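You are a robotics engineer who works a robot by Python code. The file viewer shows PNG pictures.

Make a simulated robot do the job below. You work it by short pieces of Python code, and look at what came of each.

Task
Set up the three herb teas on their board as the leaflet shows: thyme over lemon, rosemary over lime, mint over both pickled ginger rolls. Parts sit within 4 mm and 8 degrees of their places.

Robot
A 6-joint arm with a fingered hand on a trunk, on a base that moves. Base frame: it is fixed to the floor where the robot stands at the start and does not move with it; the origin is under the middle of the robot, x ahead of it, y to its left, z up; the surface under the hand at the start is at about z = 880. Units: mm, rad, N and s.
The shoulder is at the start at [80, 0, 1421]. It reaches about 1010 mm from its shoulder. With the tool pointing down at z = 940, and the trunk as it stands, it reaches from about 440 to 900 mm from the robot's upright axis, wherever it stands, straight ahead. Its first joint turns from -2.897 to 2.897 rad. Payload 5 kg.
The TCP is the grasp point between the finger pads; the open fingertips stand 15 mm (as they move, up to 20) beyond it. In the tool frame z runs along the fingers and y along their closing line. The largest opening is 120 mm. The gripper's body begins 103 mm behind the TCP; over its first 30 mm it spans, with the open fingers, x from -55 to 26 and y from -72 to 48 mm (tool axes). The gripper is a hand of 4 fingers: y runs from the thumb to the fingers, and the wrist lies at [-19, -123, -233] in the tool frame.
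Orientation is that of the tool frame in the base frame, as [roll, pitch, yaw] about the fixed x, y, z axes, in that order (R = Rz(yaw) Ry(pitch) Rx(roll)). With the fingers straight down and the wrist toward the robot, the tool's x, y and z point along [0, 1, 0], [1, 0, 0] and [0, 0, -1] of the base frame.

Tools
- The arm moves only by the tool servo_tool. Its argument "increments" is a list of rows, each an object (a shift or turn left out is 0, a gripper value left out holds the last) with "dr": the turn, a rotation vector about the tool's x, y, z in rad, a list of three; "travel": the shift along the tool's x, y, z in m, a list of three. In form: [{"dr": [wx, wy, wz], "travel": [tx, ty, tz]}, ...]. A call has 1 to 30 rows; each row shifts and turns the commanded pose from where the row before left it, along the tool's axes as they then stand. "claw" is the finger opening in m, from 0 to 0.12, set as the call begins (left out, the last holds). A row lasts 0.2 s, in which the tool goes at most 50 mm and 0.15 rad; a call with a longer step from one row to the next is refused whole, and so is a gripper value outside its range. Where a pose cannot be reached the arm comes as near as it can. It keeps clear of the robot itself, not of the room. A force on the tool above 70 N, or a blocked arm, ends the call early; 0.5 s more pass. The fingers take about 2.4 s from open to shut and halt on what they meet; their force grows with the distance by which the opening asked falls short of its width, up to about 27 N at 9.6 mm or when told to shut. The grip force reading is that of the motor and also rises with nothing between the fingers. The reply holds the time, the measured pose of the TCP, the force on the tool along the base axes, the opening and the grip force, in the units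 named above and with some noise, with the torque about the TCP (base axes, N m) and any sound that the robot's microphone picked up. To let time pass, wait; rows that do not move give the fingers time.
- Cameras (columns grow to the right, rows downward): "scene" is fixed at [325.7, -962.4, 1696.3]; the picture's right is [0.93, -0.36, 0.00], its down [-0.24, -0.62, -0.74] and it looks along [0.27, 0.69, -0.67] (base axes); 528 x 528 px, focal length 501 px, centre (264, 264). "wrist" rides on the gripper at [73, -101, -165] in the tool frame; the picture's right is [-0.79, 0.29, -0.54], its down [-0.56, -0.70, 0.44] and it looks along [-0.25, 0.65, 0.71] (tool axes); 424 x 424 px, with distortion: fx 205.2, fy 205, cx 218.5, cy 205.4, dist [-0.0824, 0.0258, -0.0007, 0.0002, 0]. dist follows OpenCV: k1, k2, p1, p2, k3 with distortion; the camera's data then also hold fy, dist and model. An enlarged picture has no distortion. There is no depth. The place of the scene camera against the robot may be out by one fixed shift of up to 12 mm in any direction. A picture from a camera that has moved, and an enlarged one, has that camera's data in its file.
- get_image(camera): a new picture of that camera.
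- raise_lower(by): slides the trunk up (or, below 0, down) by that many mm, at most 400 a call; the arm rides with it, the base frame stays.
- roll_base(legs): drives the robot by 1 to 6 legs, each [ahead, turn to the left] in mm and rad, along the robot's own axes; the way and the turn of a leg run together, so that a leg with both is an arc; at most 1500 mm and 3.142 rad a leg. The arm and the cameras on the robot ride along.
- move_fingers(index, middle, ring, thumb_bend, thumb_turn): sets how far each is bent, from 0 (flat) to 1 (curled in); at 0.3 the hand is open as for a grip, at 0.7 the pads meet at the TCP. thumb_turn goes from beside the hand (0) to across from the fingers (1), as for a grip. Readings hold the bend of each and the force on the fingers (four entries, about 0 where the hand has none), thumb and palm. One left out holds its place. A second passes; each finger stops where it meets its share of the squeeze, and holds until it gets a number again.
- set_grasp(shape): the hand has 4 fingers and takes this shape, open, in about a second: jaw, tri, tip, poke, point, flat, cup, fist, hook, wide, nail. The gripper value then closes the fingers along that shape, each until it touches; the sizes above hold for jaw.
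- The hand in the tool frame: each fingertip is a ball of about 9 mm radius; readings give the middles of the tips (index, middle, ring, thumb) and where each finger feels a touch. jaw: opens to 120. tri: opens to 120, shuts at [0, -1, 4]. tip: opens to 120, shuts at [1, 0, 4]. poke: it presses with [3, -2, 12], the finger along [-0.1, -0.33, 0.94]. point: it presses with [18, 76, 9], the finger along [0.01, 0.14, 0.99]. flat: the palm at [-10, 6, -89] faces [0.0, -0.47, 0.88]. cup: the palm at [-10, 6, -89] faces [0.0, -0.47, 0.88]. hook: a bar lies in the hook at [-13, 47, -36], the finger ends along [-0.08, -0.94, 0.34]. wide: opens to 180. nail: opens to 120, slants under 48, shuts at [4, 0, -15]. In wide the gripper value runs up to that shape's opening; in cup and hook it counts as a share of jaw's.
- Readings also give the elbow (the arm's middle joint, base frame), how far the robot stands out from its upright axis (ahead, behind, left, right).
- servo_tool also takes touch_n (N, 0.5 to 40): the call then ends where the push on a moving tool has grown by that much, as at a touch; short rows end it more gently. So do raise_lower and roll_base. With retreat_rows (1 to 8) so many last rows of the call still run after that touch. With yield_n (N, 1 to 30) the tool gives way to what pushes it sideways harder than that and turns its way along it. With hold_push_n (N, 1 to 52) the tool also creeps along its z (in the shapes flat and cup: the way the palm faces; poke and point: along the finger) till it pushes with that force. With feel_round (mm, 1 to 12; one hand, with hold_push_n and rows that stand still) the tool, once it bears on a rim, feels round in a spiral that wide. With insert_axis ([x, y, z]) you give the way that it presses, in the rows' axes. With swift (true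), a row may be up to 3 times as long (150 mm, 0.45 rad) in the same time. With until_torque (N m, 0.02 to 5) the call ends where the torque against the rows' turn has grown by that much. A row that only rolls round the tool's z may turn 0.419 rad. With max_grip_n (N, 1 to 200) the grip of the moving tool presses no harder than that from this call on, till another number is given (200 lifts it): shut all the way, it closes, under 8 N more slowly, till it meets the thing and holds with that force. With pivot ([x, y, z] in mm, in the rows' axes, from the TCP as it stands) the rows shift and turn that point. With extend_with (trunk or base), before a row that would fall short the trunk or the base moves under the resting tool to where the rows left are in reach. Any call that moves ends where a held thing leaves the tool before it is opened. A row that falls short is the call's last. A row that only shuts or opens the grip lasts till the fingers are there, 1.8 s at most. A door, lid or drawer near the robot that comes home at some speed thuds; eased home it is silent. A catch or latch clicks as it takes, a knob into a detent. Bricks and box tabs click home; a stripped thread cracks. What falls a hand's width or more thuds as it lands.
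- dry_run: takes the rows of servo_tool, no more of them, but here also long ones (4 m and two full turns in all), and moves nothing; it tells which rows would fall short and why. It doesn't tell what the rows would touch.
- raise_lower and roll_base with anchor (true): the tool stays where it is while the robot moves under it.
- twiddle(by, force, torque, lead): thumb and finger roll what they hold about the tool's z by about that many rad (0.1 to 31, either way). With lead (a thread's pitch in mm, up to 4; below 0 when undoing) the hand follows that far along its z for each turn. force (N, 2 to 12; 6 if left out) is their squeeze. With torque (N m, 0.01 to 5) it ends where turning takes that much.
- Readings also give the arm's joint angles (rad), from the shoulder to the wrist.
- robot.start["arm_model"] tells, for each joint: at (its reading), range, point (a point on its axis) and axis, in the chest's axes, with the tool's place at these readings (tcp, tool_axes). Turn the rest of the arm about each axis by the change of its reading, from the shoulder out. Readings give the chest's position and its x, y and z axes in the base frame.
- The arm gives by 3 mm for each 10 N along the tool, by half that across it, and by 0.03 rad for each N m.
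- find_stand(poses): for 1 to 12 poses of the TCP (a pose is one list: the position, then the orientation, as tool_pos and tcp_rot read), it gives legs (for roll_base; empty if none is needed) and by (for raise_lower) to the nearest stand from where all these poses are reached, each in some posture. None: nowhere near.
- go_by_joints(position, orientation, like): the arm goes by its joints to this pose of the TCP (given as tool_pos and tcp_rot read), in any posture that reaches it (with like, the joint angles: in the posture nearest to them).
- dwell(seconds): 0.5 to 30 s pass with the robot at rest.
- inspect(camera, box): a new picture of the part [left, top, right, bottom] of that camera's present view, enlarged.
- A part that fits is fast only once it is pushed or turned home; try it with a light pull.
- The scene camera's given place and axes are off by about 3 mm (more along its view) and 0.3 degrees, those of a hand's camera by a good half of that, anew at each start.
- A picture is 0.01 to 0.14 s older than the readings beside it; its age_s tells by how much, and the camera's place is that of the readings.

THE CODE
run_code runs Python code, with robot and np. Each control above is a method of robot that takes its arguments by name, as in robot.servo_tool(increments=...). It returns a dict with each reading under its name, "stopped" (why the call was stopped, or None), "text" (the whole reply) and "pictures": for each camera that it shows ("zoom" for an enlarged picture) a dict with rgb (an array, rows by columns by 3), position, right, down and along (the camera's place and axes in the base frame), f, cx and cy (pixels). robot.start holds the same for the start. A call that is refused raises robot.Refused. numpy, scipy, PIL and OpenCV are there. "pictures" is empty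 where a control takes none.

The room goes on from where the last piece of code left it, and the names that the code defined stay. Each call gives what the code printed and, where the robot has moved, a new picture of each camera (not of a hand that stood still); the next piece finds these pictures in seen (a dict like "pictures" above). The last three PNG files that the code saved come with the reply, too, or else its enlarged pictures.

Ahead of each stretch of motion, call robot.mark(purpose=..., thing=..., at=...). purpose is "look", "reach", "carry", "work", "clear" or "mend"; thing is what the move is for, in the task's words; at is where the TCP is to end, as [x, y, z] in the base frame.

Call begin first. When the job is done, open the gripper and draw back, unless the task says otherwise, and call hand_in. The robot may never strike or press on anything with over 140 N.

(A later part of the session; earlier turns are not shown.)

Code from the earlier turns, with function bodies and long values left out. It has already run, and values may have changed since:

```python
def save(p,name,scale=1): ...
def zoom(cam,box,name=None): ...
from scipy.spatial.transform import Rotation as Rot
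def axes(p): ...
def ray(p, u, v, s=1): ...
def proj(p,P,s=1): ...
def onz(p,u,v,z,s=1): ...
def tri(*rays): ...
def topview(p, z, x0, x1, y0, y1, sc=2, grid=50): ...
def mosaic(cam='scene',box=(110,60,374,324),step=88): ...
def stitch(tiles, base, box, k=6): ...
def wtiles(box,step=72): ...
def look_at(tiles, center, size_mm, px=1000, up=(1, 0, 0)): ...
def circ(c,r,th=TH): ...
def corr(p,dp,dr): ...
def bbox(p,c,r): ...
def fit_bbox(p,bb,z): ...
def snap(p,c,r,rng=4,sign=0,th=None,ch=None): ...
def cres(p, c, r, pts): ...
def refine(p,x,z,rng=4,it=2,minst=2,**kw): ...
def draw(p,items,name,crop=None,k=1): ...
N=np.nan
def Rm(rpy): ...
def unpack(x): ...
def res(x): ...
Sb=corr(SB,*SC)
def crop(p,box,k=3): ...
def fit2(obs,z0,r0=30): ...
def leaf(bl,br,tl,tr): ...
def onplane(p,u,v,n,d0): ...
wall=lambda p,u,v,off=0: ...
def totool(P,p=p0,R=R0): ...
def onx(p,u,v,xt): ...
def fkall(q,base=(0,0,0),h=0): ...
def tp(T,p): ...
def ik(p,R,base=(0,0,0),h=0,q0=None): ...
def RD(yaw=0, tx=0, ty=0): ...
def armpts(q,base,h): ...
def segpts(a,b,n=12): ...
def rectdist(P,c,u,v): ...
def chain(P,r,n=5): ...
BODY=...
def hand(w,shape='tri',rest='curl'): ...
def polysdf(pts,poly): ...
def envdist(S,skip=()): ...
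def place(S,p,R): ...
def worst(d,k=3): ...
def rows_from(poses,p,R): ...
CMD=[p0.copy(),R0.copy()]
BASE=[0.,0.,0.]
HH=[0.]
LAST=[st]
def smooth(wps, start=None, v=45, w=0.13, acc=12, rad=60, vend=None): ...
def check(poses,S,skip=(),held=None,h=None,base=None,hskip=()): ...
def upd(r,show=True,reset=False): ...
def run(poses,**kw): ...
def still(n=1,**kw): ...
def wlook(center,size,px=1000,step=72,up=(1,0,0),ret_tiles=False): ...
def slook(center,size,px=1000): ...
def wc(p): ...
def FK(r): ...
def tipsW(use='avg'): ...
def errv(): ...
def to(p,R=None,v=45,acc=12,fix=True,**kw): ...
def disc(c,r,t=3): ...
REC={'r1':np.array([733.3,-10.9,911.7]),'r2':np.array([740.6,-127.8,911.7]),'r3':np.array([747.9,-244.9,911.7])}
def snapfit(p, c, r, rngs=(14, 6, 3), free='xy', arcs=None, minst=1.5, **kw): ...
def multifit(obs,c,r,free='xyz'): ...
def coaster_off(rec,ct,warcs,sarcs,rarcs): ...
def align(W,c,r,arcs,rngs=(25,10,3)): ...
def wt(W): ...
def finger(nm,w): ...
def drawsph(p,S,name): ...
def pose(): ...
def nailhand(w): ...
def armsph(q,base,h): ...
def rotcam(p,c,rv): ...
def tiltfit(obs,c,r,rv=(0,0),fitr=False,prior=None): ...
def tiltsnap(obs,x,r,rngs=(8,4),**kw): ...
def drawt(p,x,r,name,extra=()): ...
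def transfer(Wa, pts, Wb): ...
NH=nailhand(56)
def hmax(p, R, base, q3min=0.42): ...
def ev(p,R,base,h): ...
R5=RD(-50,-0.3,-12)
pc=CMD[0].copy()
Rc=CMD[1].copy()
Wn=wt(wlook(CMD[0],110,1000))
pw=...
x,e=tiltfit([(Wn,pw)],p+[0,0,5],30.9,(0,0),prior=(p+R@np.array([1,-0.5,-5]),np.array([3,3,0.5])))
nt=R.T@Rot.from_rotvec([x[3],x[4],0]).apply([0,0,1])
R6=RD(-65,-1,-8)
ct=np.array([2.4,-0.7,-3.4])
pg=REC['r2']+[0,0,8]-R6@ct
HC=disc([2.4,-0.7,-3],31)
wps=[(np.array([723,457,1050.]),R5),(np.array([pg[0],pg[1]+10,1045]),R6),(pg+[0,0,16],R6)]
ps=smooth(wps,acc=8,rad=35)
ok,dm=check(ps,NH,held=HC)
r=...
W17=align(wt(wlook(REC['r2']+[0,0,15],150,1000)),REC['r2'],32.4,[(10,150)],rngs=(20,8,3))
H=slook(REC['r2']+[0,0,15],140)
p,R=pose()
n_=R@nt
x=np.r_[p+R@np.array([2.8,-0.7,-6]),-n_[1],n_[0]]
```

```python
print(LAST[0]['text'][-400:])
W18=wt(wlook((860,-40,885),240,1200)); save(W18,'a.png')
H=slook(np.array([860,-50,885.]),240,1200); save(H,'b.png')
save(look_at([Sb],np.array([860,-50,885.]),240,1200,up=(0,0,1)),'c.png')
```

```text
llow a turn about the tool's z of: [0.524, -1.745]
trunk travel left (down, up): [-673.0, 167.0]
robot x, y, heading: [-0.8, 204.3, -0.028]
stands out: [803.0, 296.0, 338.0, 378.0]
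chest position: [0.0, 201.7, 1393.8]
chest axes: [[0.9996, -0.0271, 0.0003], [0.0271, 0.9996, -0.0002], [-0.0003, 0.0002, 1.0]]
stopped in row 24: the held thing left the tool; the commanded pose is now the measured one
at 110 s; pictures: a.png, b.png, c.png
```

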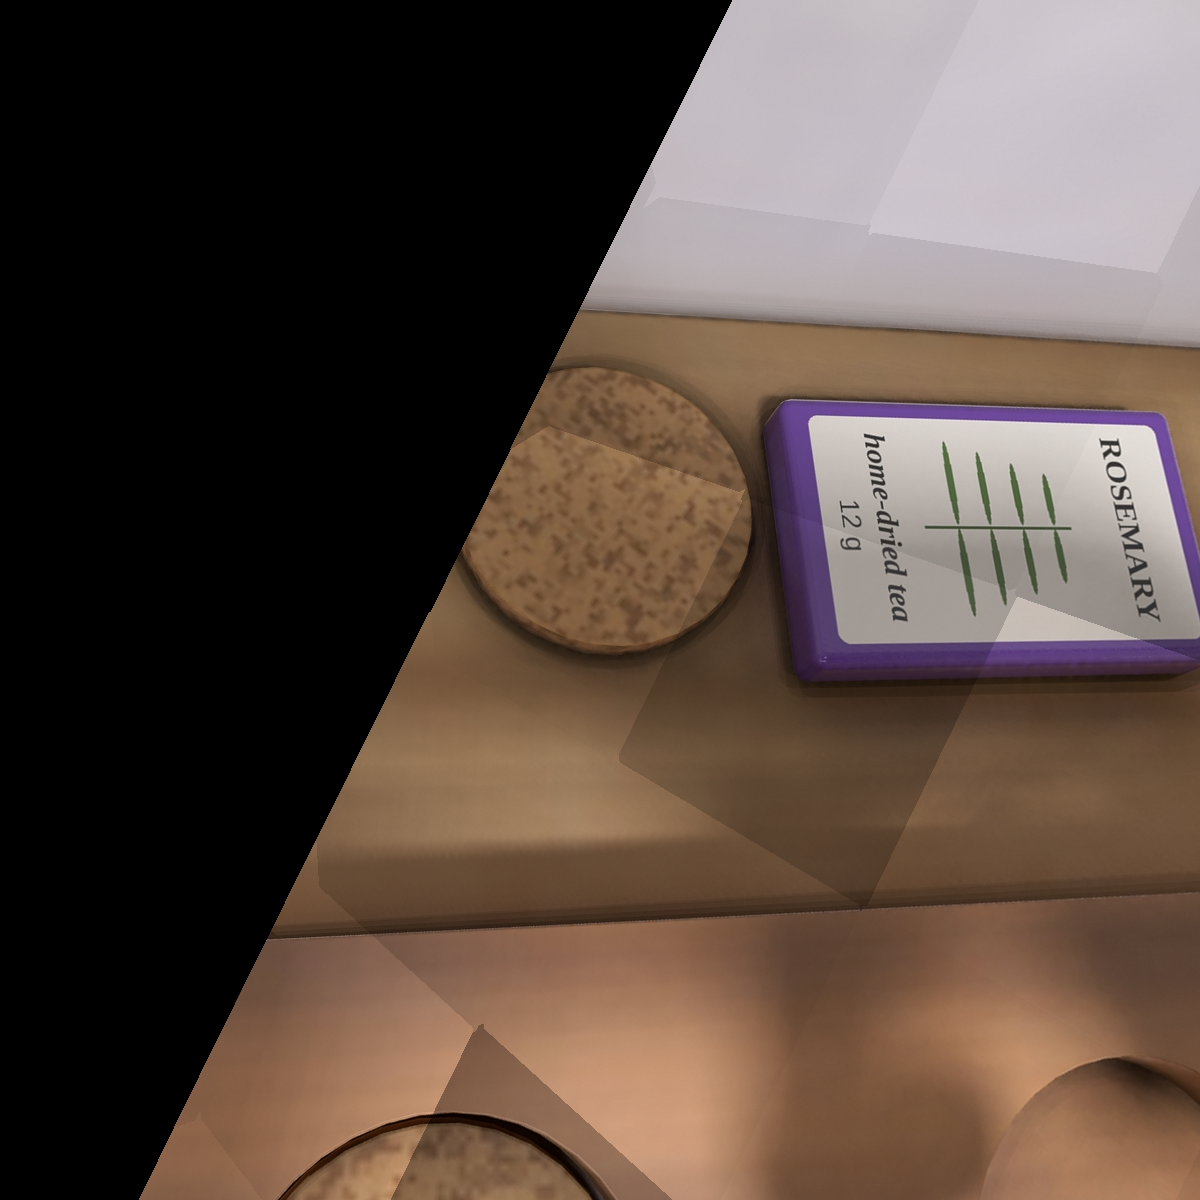

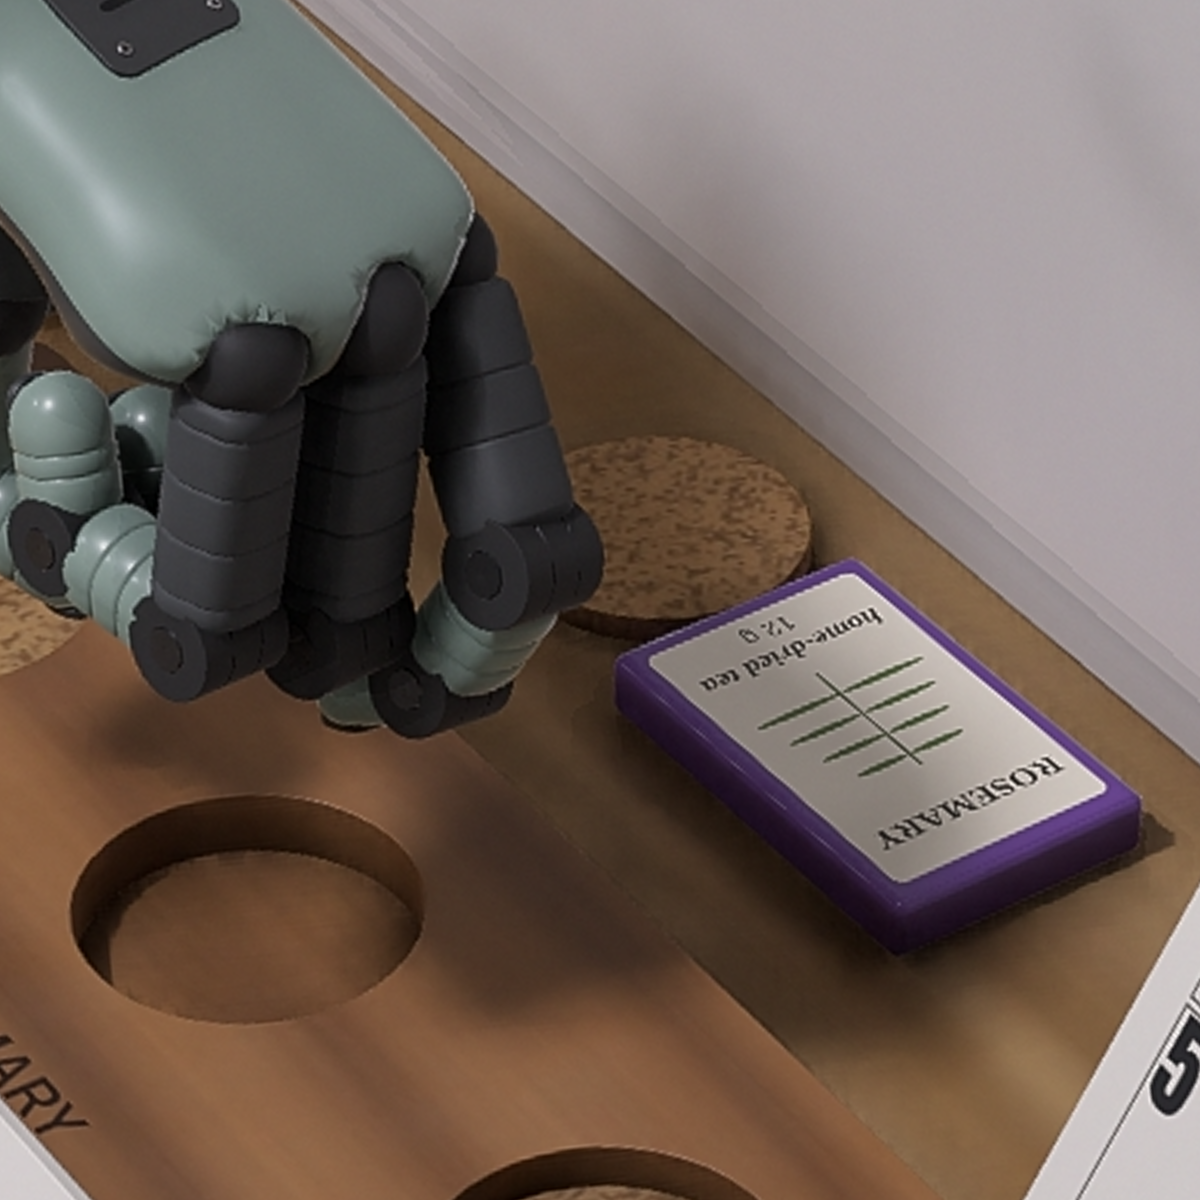

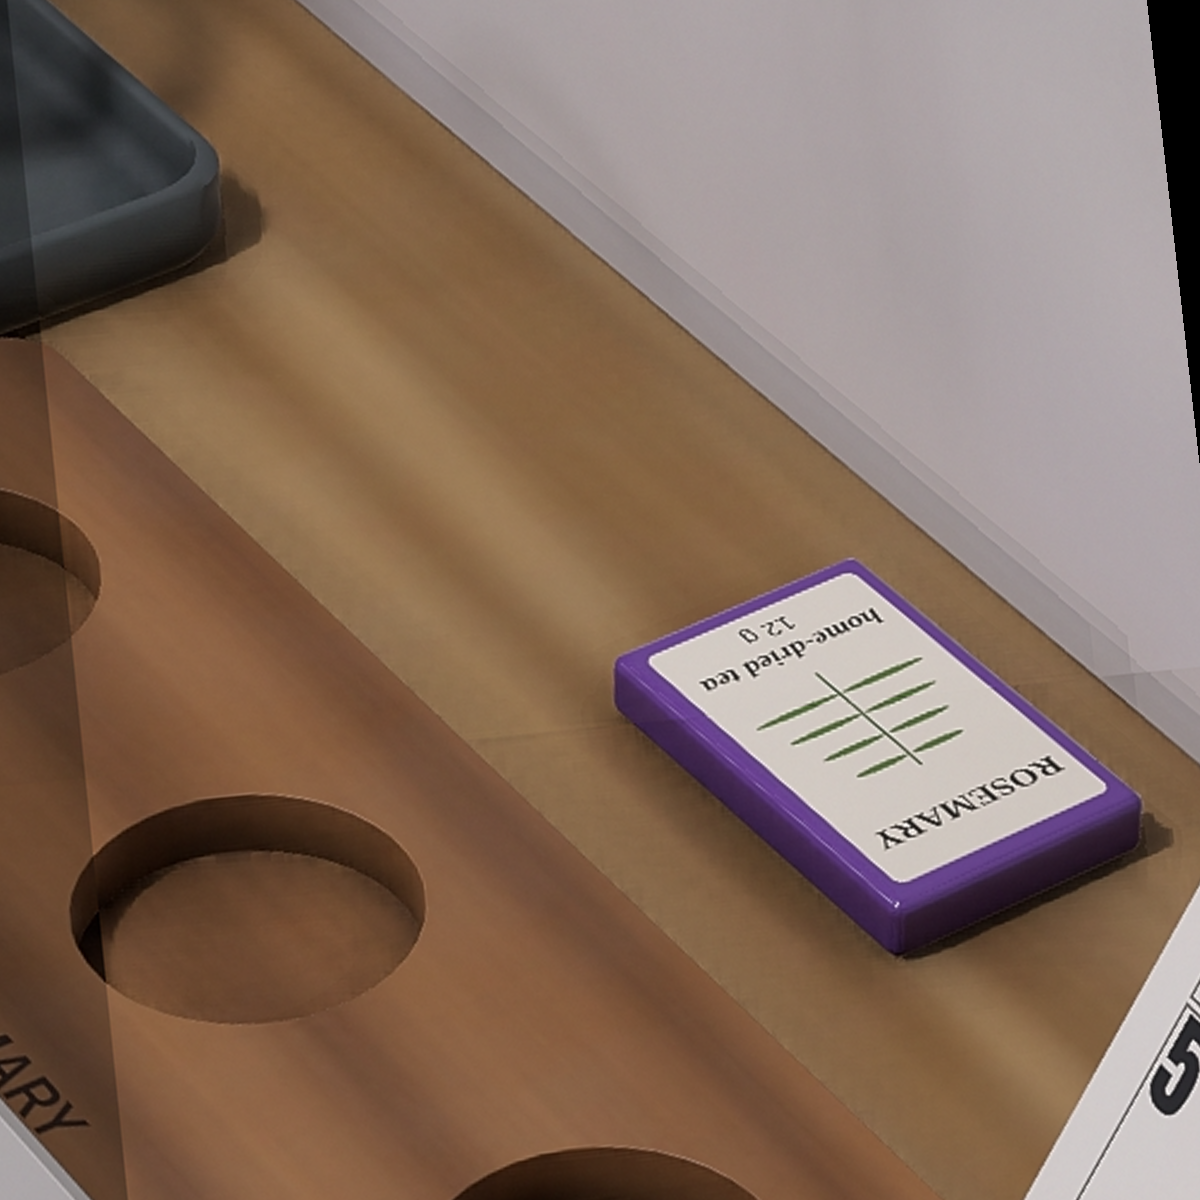

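```python
v1,p1,q1=snapfit(W18,[872,-40,885.5],30.9,rngs=(60,25,8,3),arcs=[(-200,10)]); print(v1,q1)
print(fit2([(W18,[N,752,366,645]),(H,[N,811,435,619])],886))
pk=[tri(ray(W18,*a),ray(H,*b)) for a,b in (((783,402),(853,561)),((812,668),(617,660)),((1164,414),(1139,797)))]; print(pk)
print('board far edge',[onz(W18,u,v,911.7) for u,v in ((300,938),(1190,893))],'wall',[onz(W18,u,v,880) for u,v in ((600,311),(1190,348))],[onz(H,u,v,880) for u,v in ((500,172),(1190,752))])
```

```text
[880.2 -41.1 885.5  30.9] (137, 140, 0.48)
(array([878.9, -39.8, 889.8,  30.9]), array([ 0. ,  0.5, -2.5, -0.2,  0. , -2. ,  1.2,  0.5]))
[(array([902.4, -76.6, 895.8]), [0.4, 0.4]), (array([845.3, -80.1, 895.2]), [1.1, 1.1]), (array([ 909.4, -167.9,  896.6]), [0.4, 0.4])]
board far edge [array([790.8,  13.5, 911.7]), array([ 800.9, -143.6,  911.7])] wall [array([929. , -40.4, 880. ]), array([ 938.9, -192.3,  880. ])] [array([922.1, 100.8, 880. ]), array([ 938.4, -144.5,  880. ])]
at 110 s; pictures: none, as the robot has not moved
```

```python
def boxd(S,c,half,ang):
    R=Rot.from_euler('z',ang,degrees=True).as_matrix(); q=np.abs((S[:,:3]-c)@R)-half
    return (np.linalg.norm(np.maximum(q,0),axis=1)+np.minimum(q.max(1),0)-S[:,3]).min()
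_env=envdist
def envdist(S,skip=()):
    out=_env(S,skip)
    if 'board' not in skip: out['board']=boxd(S,np.array([731,-128.4,896]),np.array([69,185,15.7]),3.57)
    out['packet']=boxd(S,np.array([877.5,-124,889]),np.array([29.5,46,7]),3.6)
    return out
PH=np.vstack([chain(np.array([[13,30,-88],[16,62,-48],[17,72,-19],[18,75,0.]]),[13,12,11,9]),finger('middle','curl'),finger('ring','curl'),chain(np.array([[5,-41,-100],[3,-45,-62],[-5,-25,-28],[-12,-5,-24.]]),[20,15,12,10]),BODY])
Rp=RD(-25,10,0); ft=np.array([18,75,0.])
A_=np.array([878,-38.5,897.5])-Rp@ft; B_=np.array([859,6,897.5])-Rp@ft
for p_ in (A_,B_): print(p_,ev(p_,Rp,BASE,HH[0]),worst(envdist(place(PH,p_,Rp))))
ps=smooth([(A_+[0,0,45],Rp),(A_+[0,0,14],Rp)],v=30,acc=8,rad=25); ok,dm=check(ps,PH)
robot.mark(purpose='mend',thing='cork coaster',at=A_.round().tolist())
if ok and dm>8:
    r=upd(robot.set_grasp(shape='point')); print(worst(envdist(place(PH,*pose()))))
    r=run(ps)
H=slook(np.array([860,-40,920.]),240,1000); drawsph(H,place(PH,*pose()),'b.png'); print(tipsW())
W19=wt(wlook((870,-30,890),170,1000)); draw(W19,[(tipsW()[0],0),([879,-40,888.5],30.9)],'a.png')
```

```text
[803.5 -23.6 910.5] 0.84/-1.23/44 [('board', 13.6), ('packet', 30.1), ('wall', 40.3)]
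[784.5  20.9 910.5] 1.06/-1.34/75 [('board', 13.3), ('wall', 56.5), ('iB', 60.9)]
rows 11 ikerr 0.0 q3min 0.88 q5max 1.47 dq 0.09 [('board', 27.5), ('packet', 33.2), ('wall', 40.3), ('arm-gift', 41.9)]
stop: None | pos [ 735.4 -125.2  958.3] err [ 0.3  0.1 -0.1] rot err [0.0, 0.13, -0.01] F [-0.3, -0.2, -0.1] open 0.0 grip 0.0 h -28 t 112.1
   tips [[18.0, 80.4, -1.8], [-13.4, -8.4, -65.9], [-33.2, -11.9, -71.1], [22.2, 40.5, -32.2]] ff [0.0, 0.0, 0.0, 0.0, 0.0, 0.1] {}
[('board', 36.2), ('packet', 83.2), ('gift', 105.5)]
stop: None | pos [803.9 -24.8 922.4] err [ 0.4 -1.2 -2.1] rot err [0.05, -0.02, -0.2] F [-0.4, 0.1, -0.2] open 115.2 grip 0.0 h -28 t 114.7
   tips [[17.7, 75.3, 0.1], [-13.1, -9.6, -68.2], [-33.5, -12.8, -74.3], [22.1, 37.4, -31.5]] ff [0.0, 0.1, 0.0, 0.0, 0.0, 0.0] {"joints allow a turn about the tool's z of": [0.698, -0.698]}
[[878.5 -40.3 909.2]
 [800.5 -37.7 991.2]
 [789.9 -55.3 997.8]
 [851.6 -22.8 946.9]]
at 115 s; pictures: scene, wrist, b.png, a.png
```

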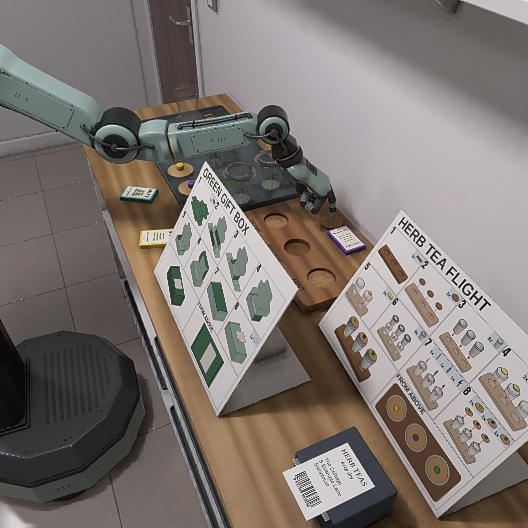

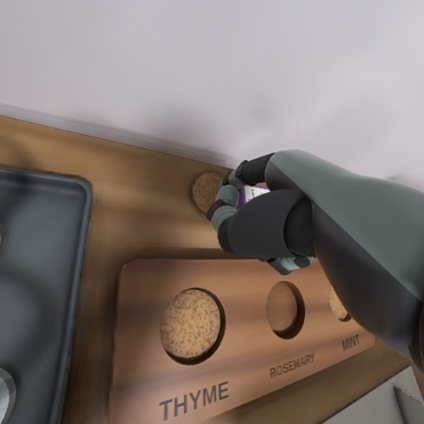

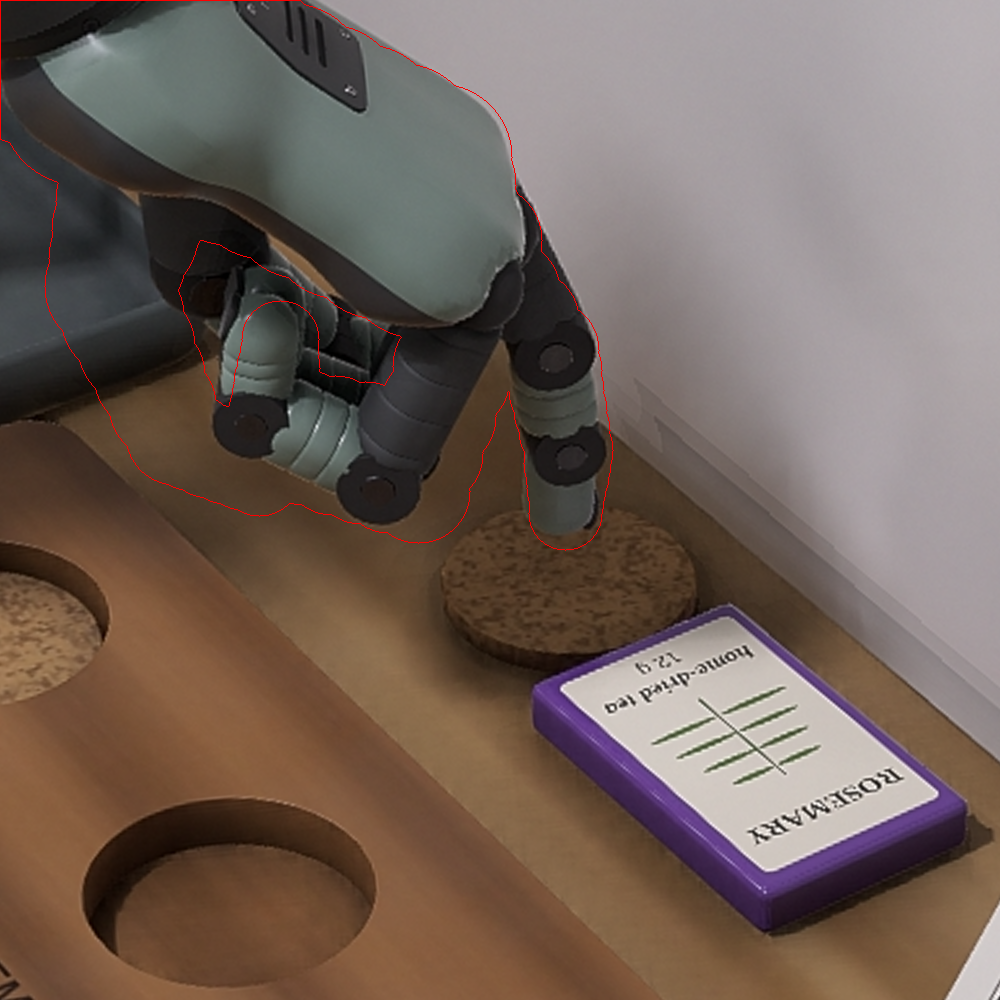

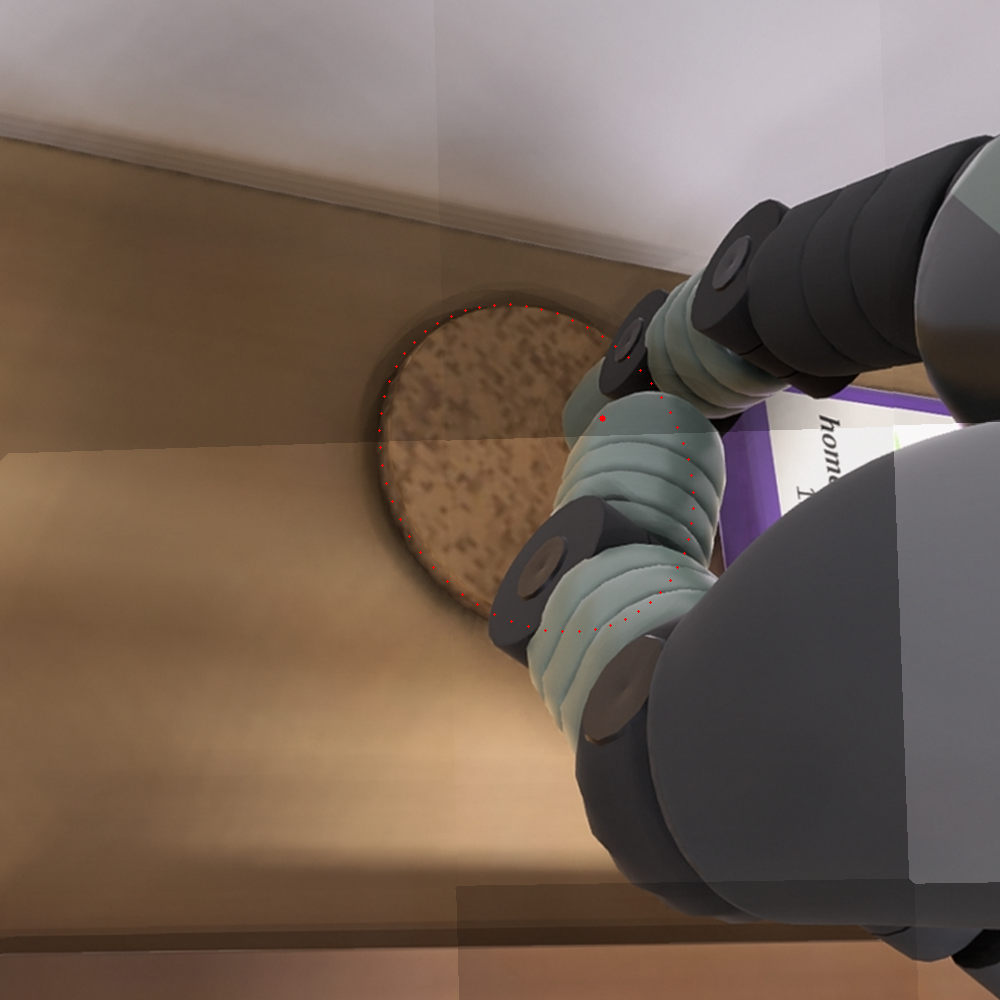

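```python
pc=CMD[0].copy()
r=run([(pc+[0,1,-d],Rp) for d in (4,8,11,13,15,17,19,21,23)],touch_n=2)
if r['stopped']:
    pc=CMD[0].copy(); Rc=CMD[1].copy(); dv=np.array([-19,45,0.])
    r=run([(pc,Rc)]*2+[(pc+dv*t,Rc) for t in (0.05,0.15,0.3,0.45,0.6,0.75,0.9,1.0)],hold_push_n=2.5); upd(r,show=False,reset=True)
H=slook(np.array([860,-10,900.]),200,1000); save(H,'b.png'); print(tipsW()[0])
W19=wt(wlook((862,0,890),170,1000)); save(W19,'a.png')
```

```text
stop: stopped in row 8: the force on the tool changed by as much as was asked; the commanded pose now lies on the row's line, as far along as the tool got | pos [804.8 -22.8 906.9] err [0. 0. 0.] rot err [0.0, 0.0, 0.0] F [0.0, 0.3, 0.2] open 115.2 grip 0.1 h -28 t 116.9
   tips [[17.7, 75.3, 0.1], [-13.1, -9.6, -68.2], [-33.5, -12.8, -74.3], [22.1, 37.4, -31.5]] ff [0.7, 0.0, 0.0, 0.1, 0.1, 0.2] {'touch': [[16.0, 79.0, 8.2], None, None, None], "joints allow a turn about the tool's z of": [0.698, -0.524], 'stopped in row 8': "the force on the tool changed by as much as was asked; the commanded pose now lies on the row's line, as far along as the tool got"}
stop: None | pos [783.9  22.9 904.9] err [-1.9  0.7 -2. ] rot err [0.05, 0.1, 0.0] F [0.1, 0.6, 0.4] open 115.2 grip 0.1 h -28 t 119.4
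   tips [[17.8, 72.7, 0.7], [-13.1, -9.6, -68.2], [-33.5, -12.8, -74.3], [22.1, 37.4, -31.5]] ff [0.1, 0.0, 0.0, 0.0, 0.0, 0.0] {"joints allow a turn about the tool's z of": [0.873, -0.873]}
[856.2   8.7 891.7]
at 120 s; pictures: scene, wrist, b.png, a.png
```

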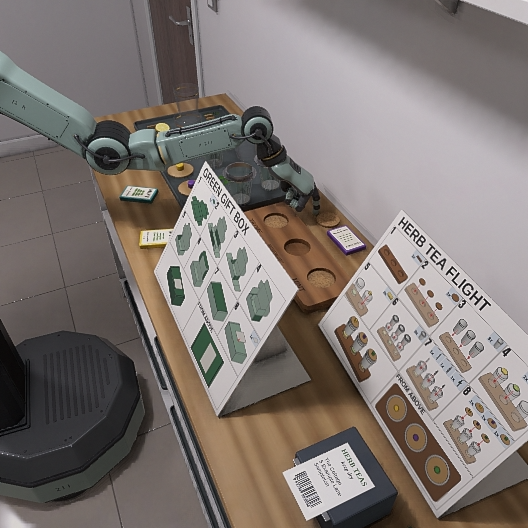

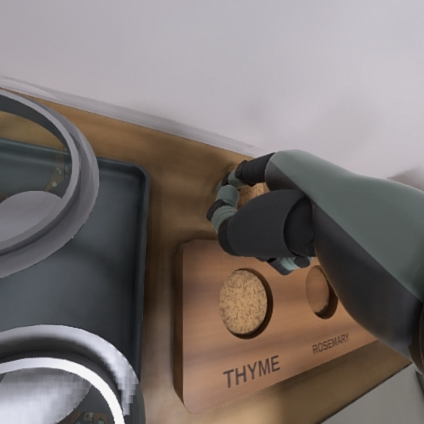

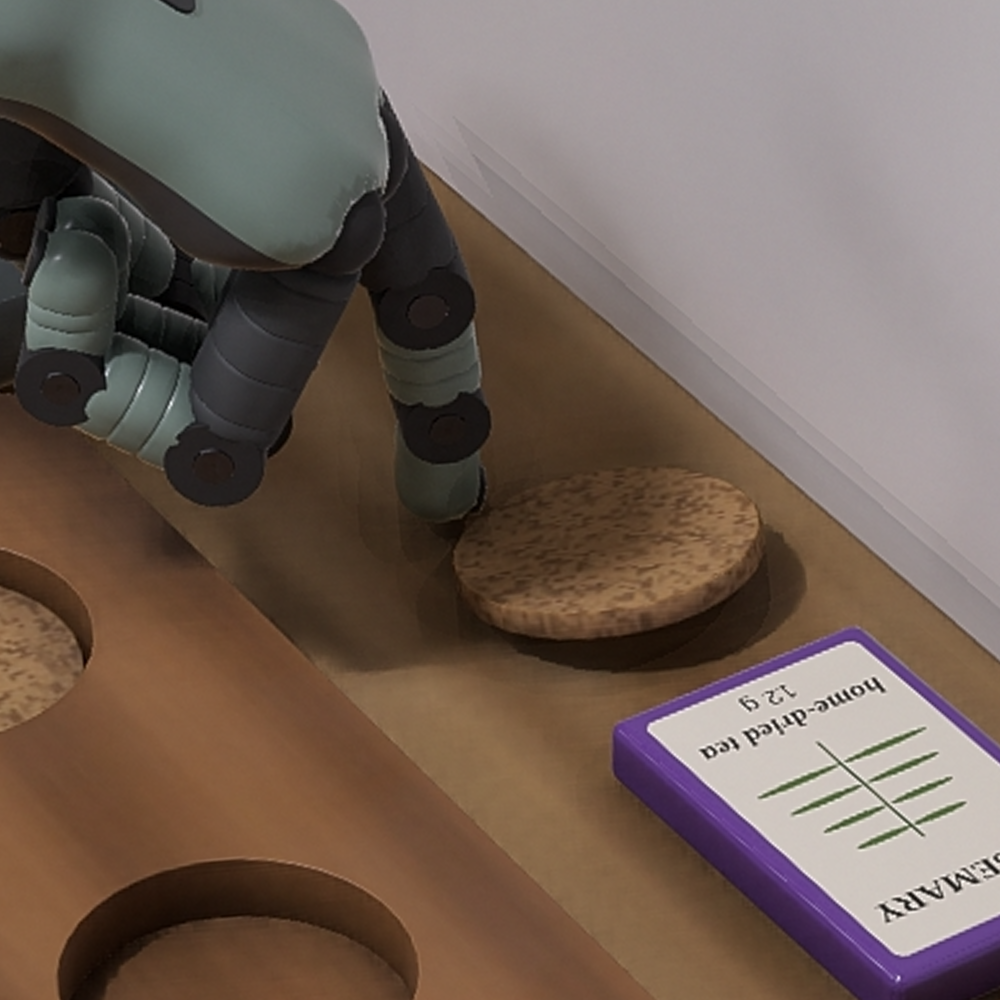

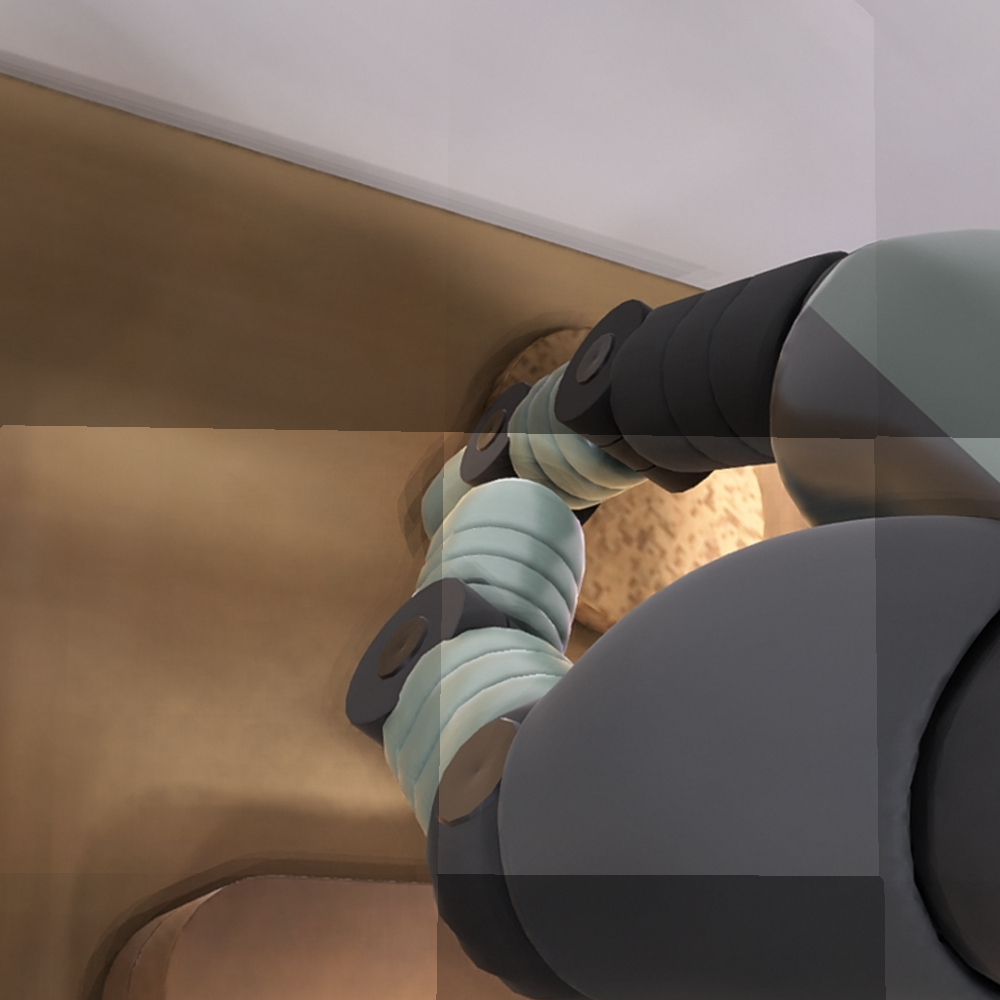

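```python
H=slook(np.array([865,-20,890.]),160,1000); save(H,'b.png')
W19=wt(wlook((870,-20,890),150,1000)); save(W19,'a.png')
print(fit_bbox(H,[N,N,N,N],888) if 0 else '')
```

```text
at 120 s; pictures: b.png, a.png
```

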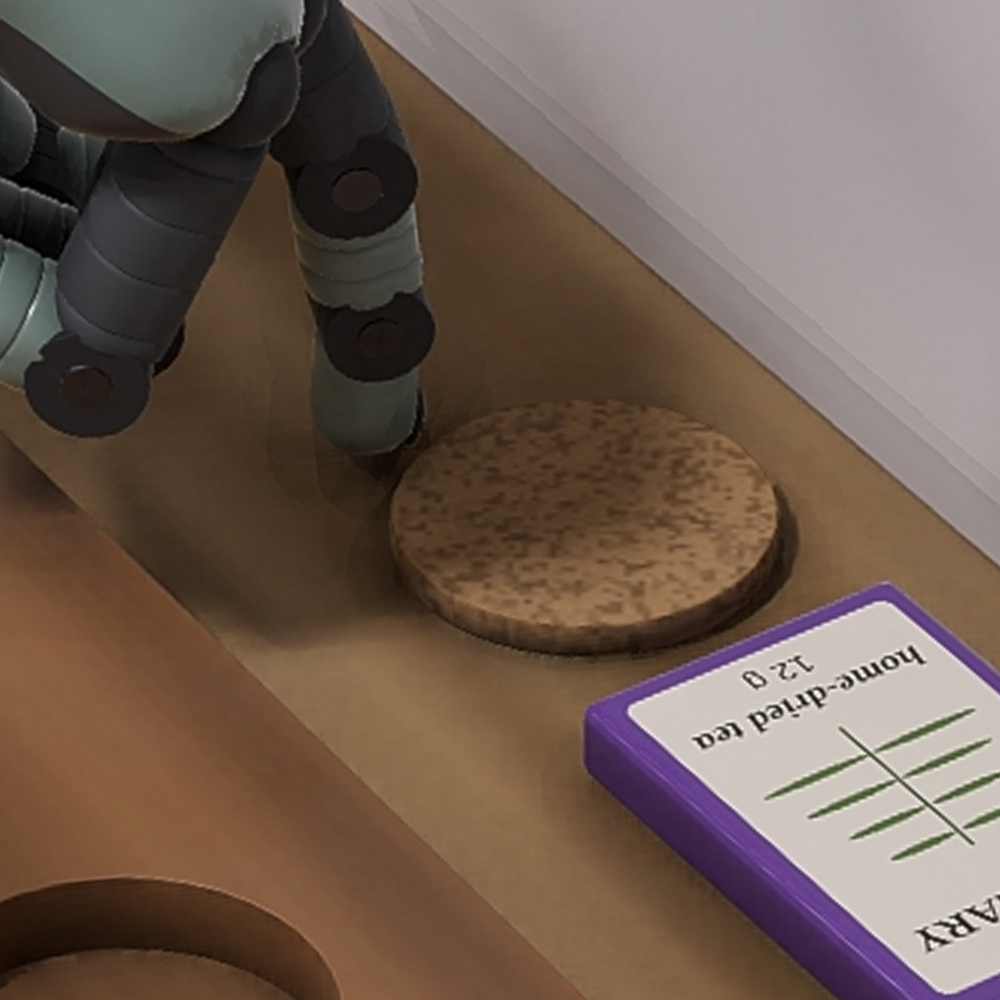

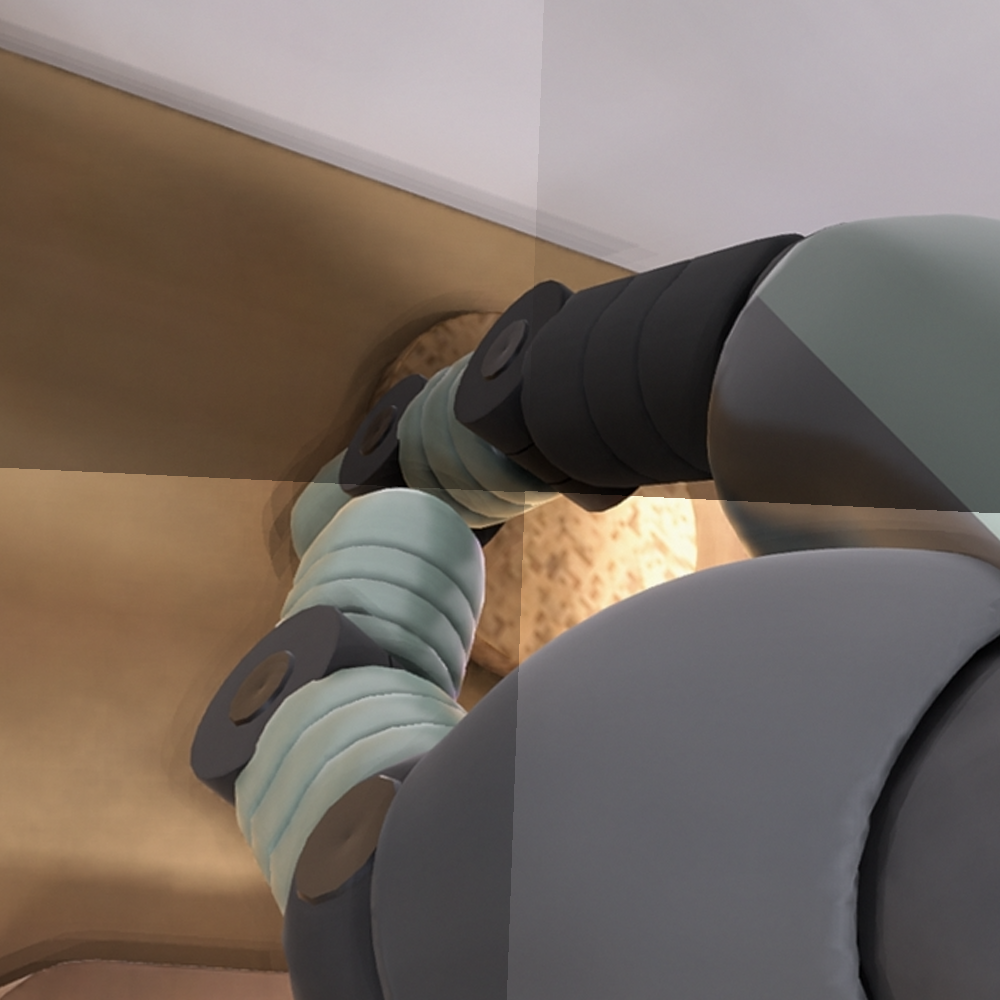

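```python
x0=fit_bbox(H,[391,778,399,627],888.8); v,_,q=snapfit(H,[x0[0],x0[1],888.8],30.9,rngs=(5,3)); print(x0,v,q)
cc=v[:2]; u=np.array([-0.62,0.785]); ft=np.array([17.8,74.5,0.3])
a_=np.r_[cc-u*44,889.8]-Rp@ft; b_=np.r_[cc-u*(38.5-33),889.8]-Rp@ft
print(a_+Rp@ft,worst(envdist(place(PH,a_,Rp))),ev(a_,Rp,BASE,HH[0]),ev(b_,Rp,BASE,HH[0]))
ps=smooth([(CMD[0]+[0,0,17],Rp),(a_+[0,0,19],Rp),(a_+[0,0,8],Rp)],v=25,acc=8,rad=12); ok,dm=check(ps,PH)
if ok and dm>3:
    r=run(ps); print(tipsW()[0])
H=slook(np.array([885,-45,895.]),140,1000); draw(H,[(tipsW()[0],0)],'b.png')
```

```text
[876.1 -27.8  30.9] [876.1 -27.5 888.8  30.9] (102, 180, 0.62)
[903.4 -62.  889.8] [('packet', 4.0), ('board', 15.4), ('wall', 15.8)] 0.42/-1.00/37 0.82/-1.21/50
rows 8 ikerr 0.0 q3min 0.47 q5max 1.36 dq 0.16 [('packet', 5.3), ('board', 13.2), ('wall', 15.8), ('arm-gift', 37.8)]
stop: None | pos [830.  -49.6 910. ] err [ 0.6 -2.4 -1. ] rot err [0.17, 0.24, -0.14] F [-0.3, -0.1, 0.1] open 115.2 grip 0.1 h -28 t 121.7
   tips [[16.6, 75.0, 0.2], [-13.1, -9.6, -68.2], [-33.5, -12.8, -74.3], [22.1, 37.4, -31.5]] ff [0.0, 0.0, 0.0, 0.0, 0.0, 0.1] {"joints allow a turn about the tool's z of": [0.349, -0.175]}
[903.8 -65.9 896.4]
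at 122 s; pictures: scene, wrist, b.png
```

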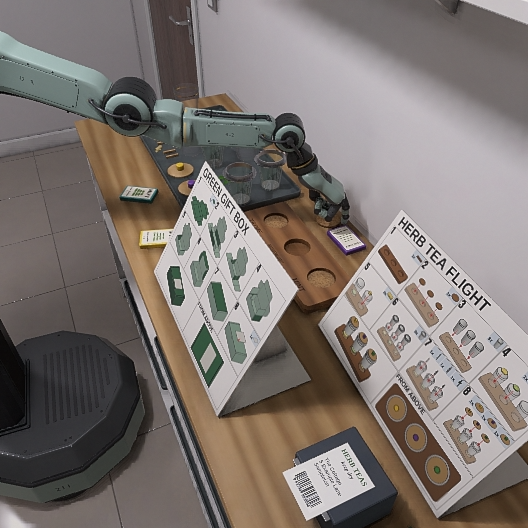

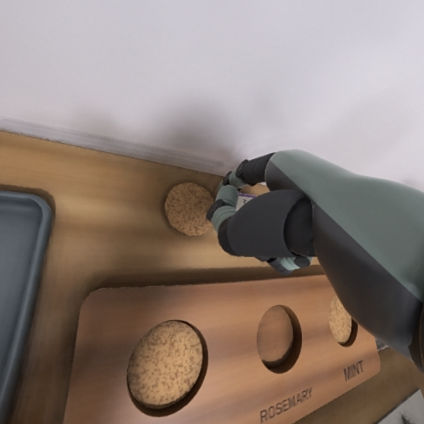

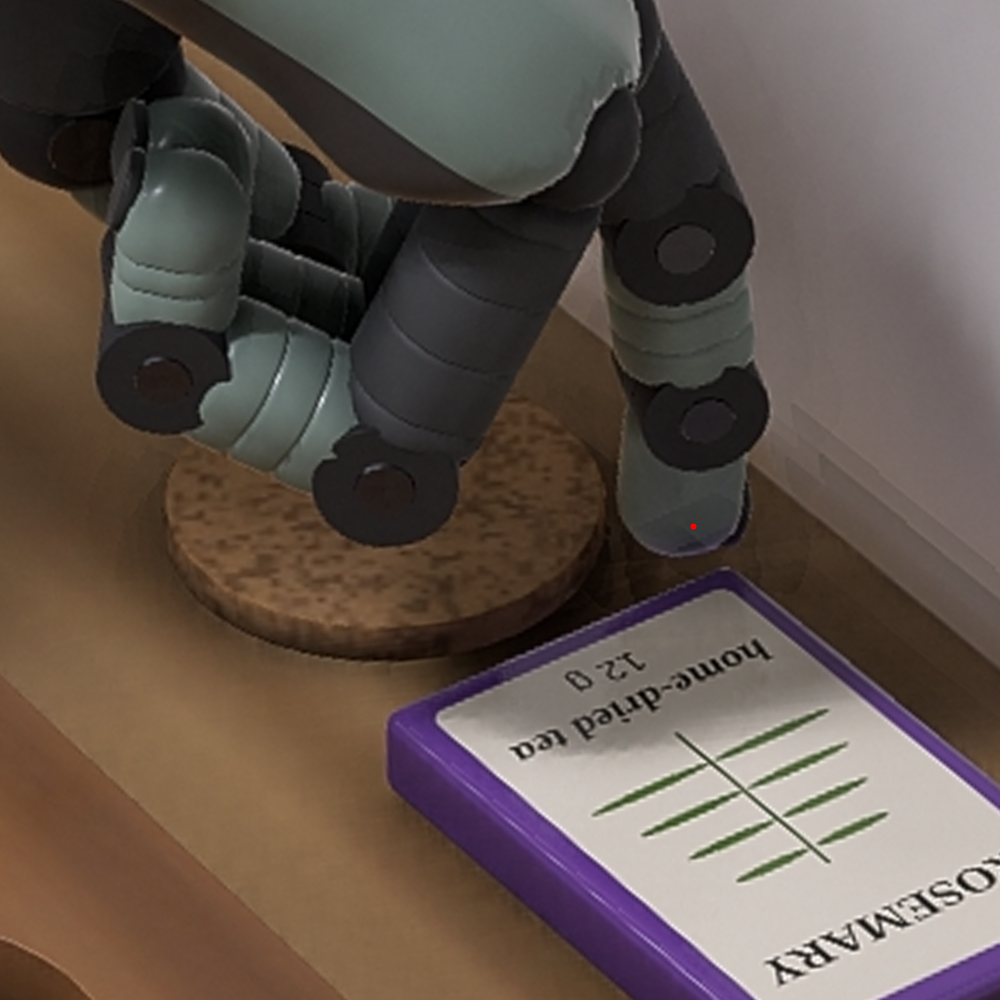

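```python
pc=CMD[0].copy()
r=run([(pc+[-0.5*k,2*k,-d],Rp) for k,d in ((0.6,2.5),(1,5),(1,7),(1,8.5),(1,10),(1,11.5))],touch_n=1.5)
print(tipsW()[0])
pc=CMD[0].copy()+[0,0,0.8]; Rc=CMD[1].copy()
r=run([(pc+np.r_[u,0]*d,Rc) for d in (1,4,8,13,18,23,28,33,37,40)],touch_n=5); print(tipsW()[0])
H=slook(np.array([860,-10,895.]),170,1000); draw(H,[(tipsW()[0],0)],'b.png')
W19=wt(wlook((855,0,890),170,1000)); save(W19,'a.png')
```

```text
stop: stopped in row 6: the force on the tool changed by as much as was asked; the commanded pose now lies on the row's line, as far along as the tool got | pos [829.9 -46.1 901.3] err [0. 0. 0.] rot err [0.0, 0.0, 0.0] F [-0.1, 0.1, 0.7] open 115.2 grip 0.0 h -28 t 123.6
   tips [[16.6, 75.0, 0.2], [-13.1, -9.6, -68.2], [-33.5, -12.8, -74.3], [22.1, 37.4, -31.5]] ff [0.0, 0.0, 0.0, 0.0, 0.1, 0.0] {"joints allow a turn about the tool's z of": [0.175, -0.175], 'stopped in row 6': "the force on the tool changed by as much as was asked; the commanded pose now lies on the row's line, as far along as the tool got"}
[903.8 -62.3 888.1]
stop: None | pos [804.6 -14.6 903. ] err [-0.5  0.1  0.9] rot err [0.05, 0.1, 0.0] F [0.2, -0.9, -0.3] open 115.2 grip 0.1 h -28 t 125.9
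   tips [[16.6, 75.0, 0.2], [-13.1, -9.6, -68.2], [-33.5, -12.8, -74.3], [22.1, 37.4, -31.5]] ff [0.0, 0.0, 0.1, 0.0, 0.0, 0.0] {"joints allow a turn about the tool's z of": [0.698, -0.698]}
[878.5 -30.8 889.6]
at 126 s; pictures: scene, wrist, b.png, a.png
```

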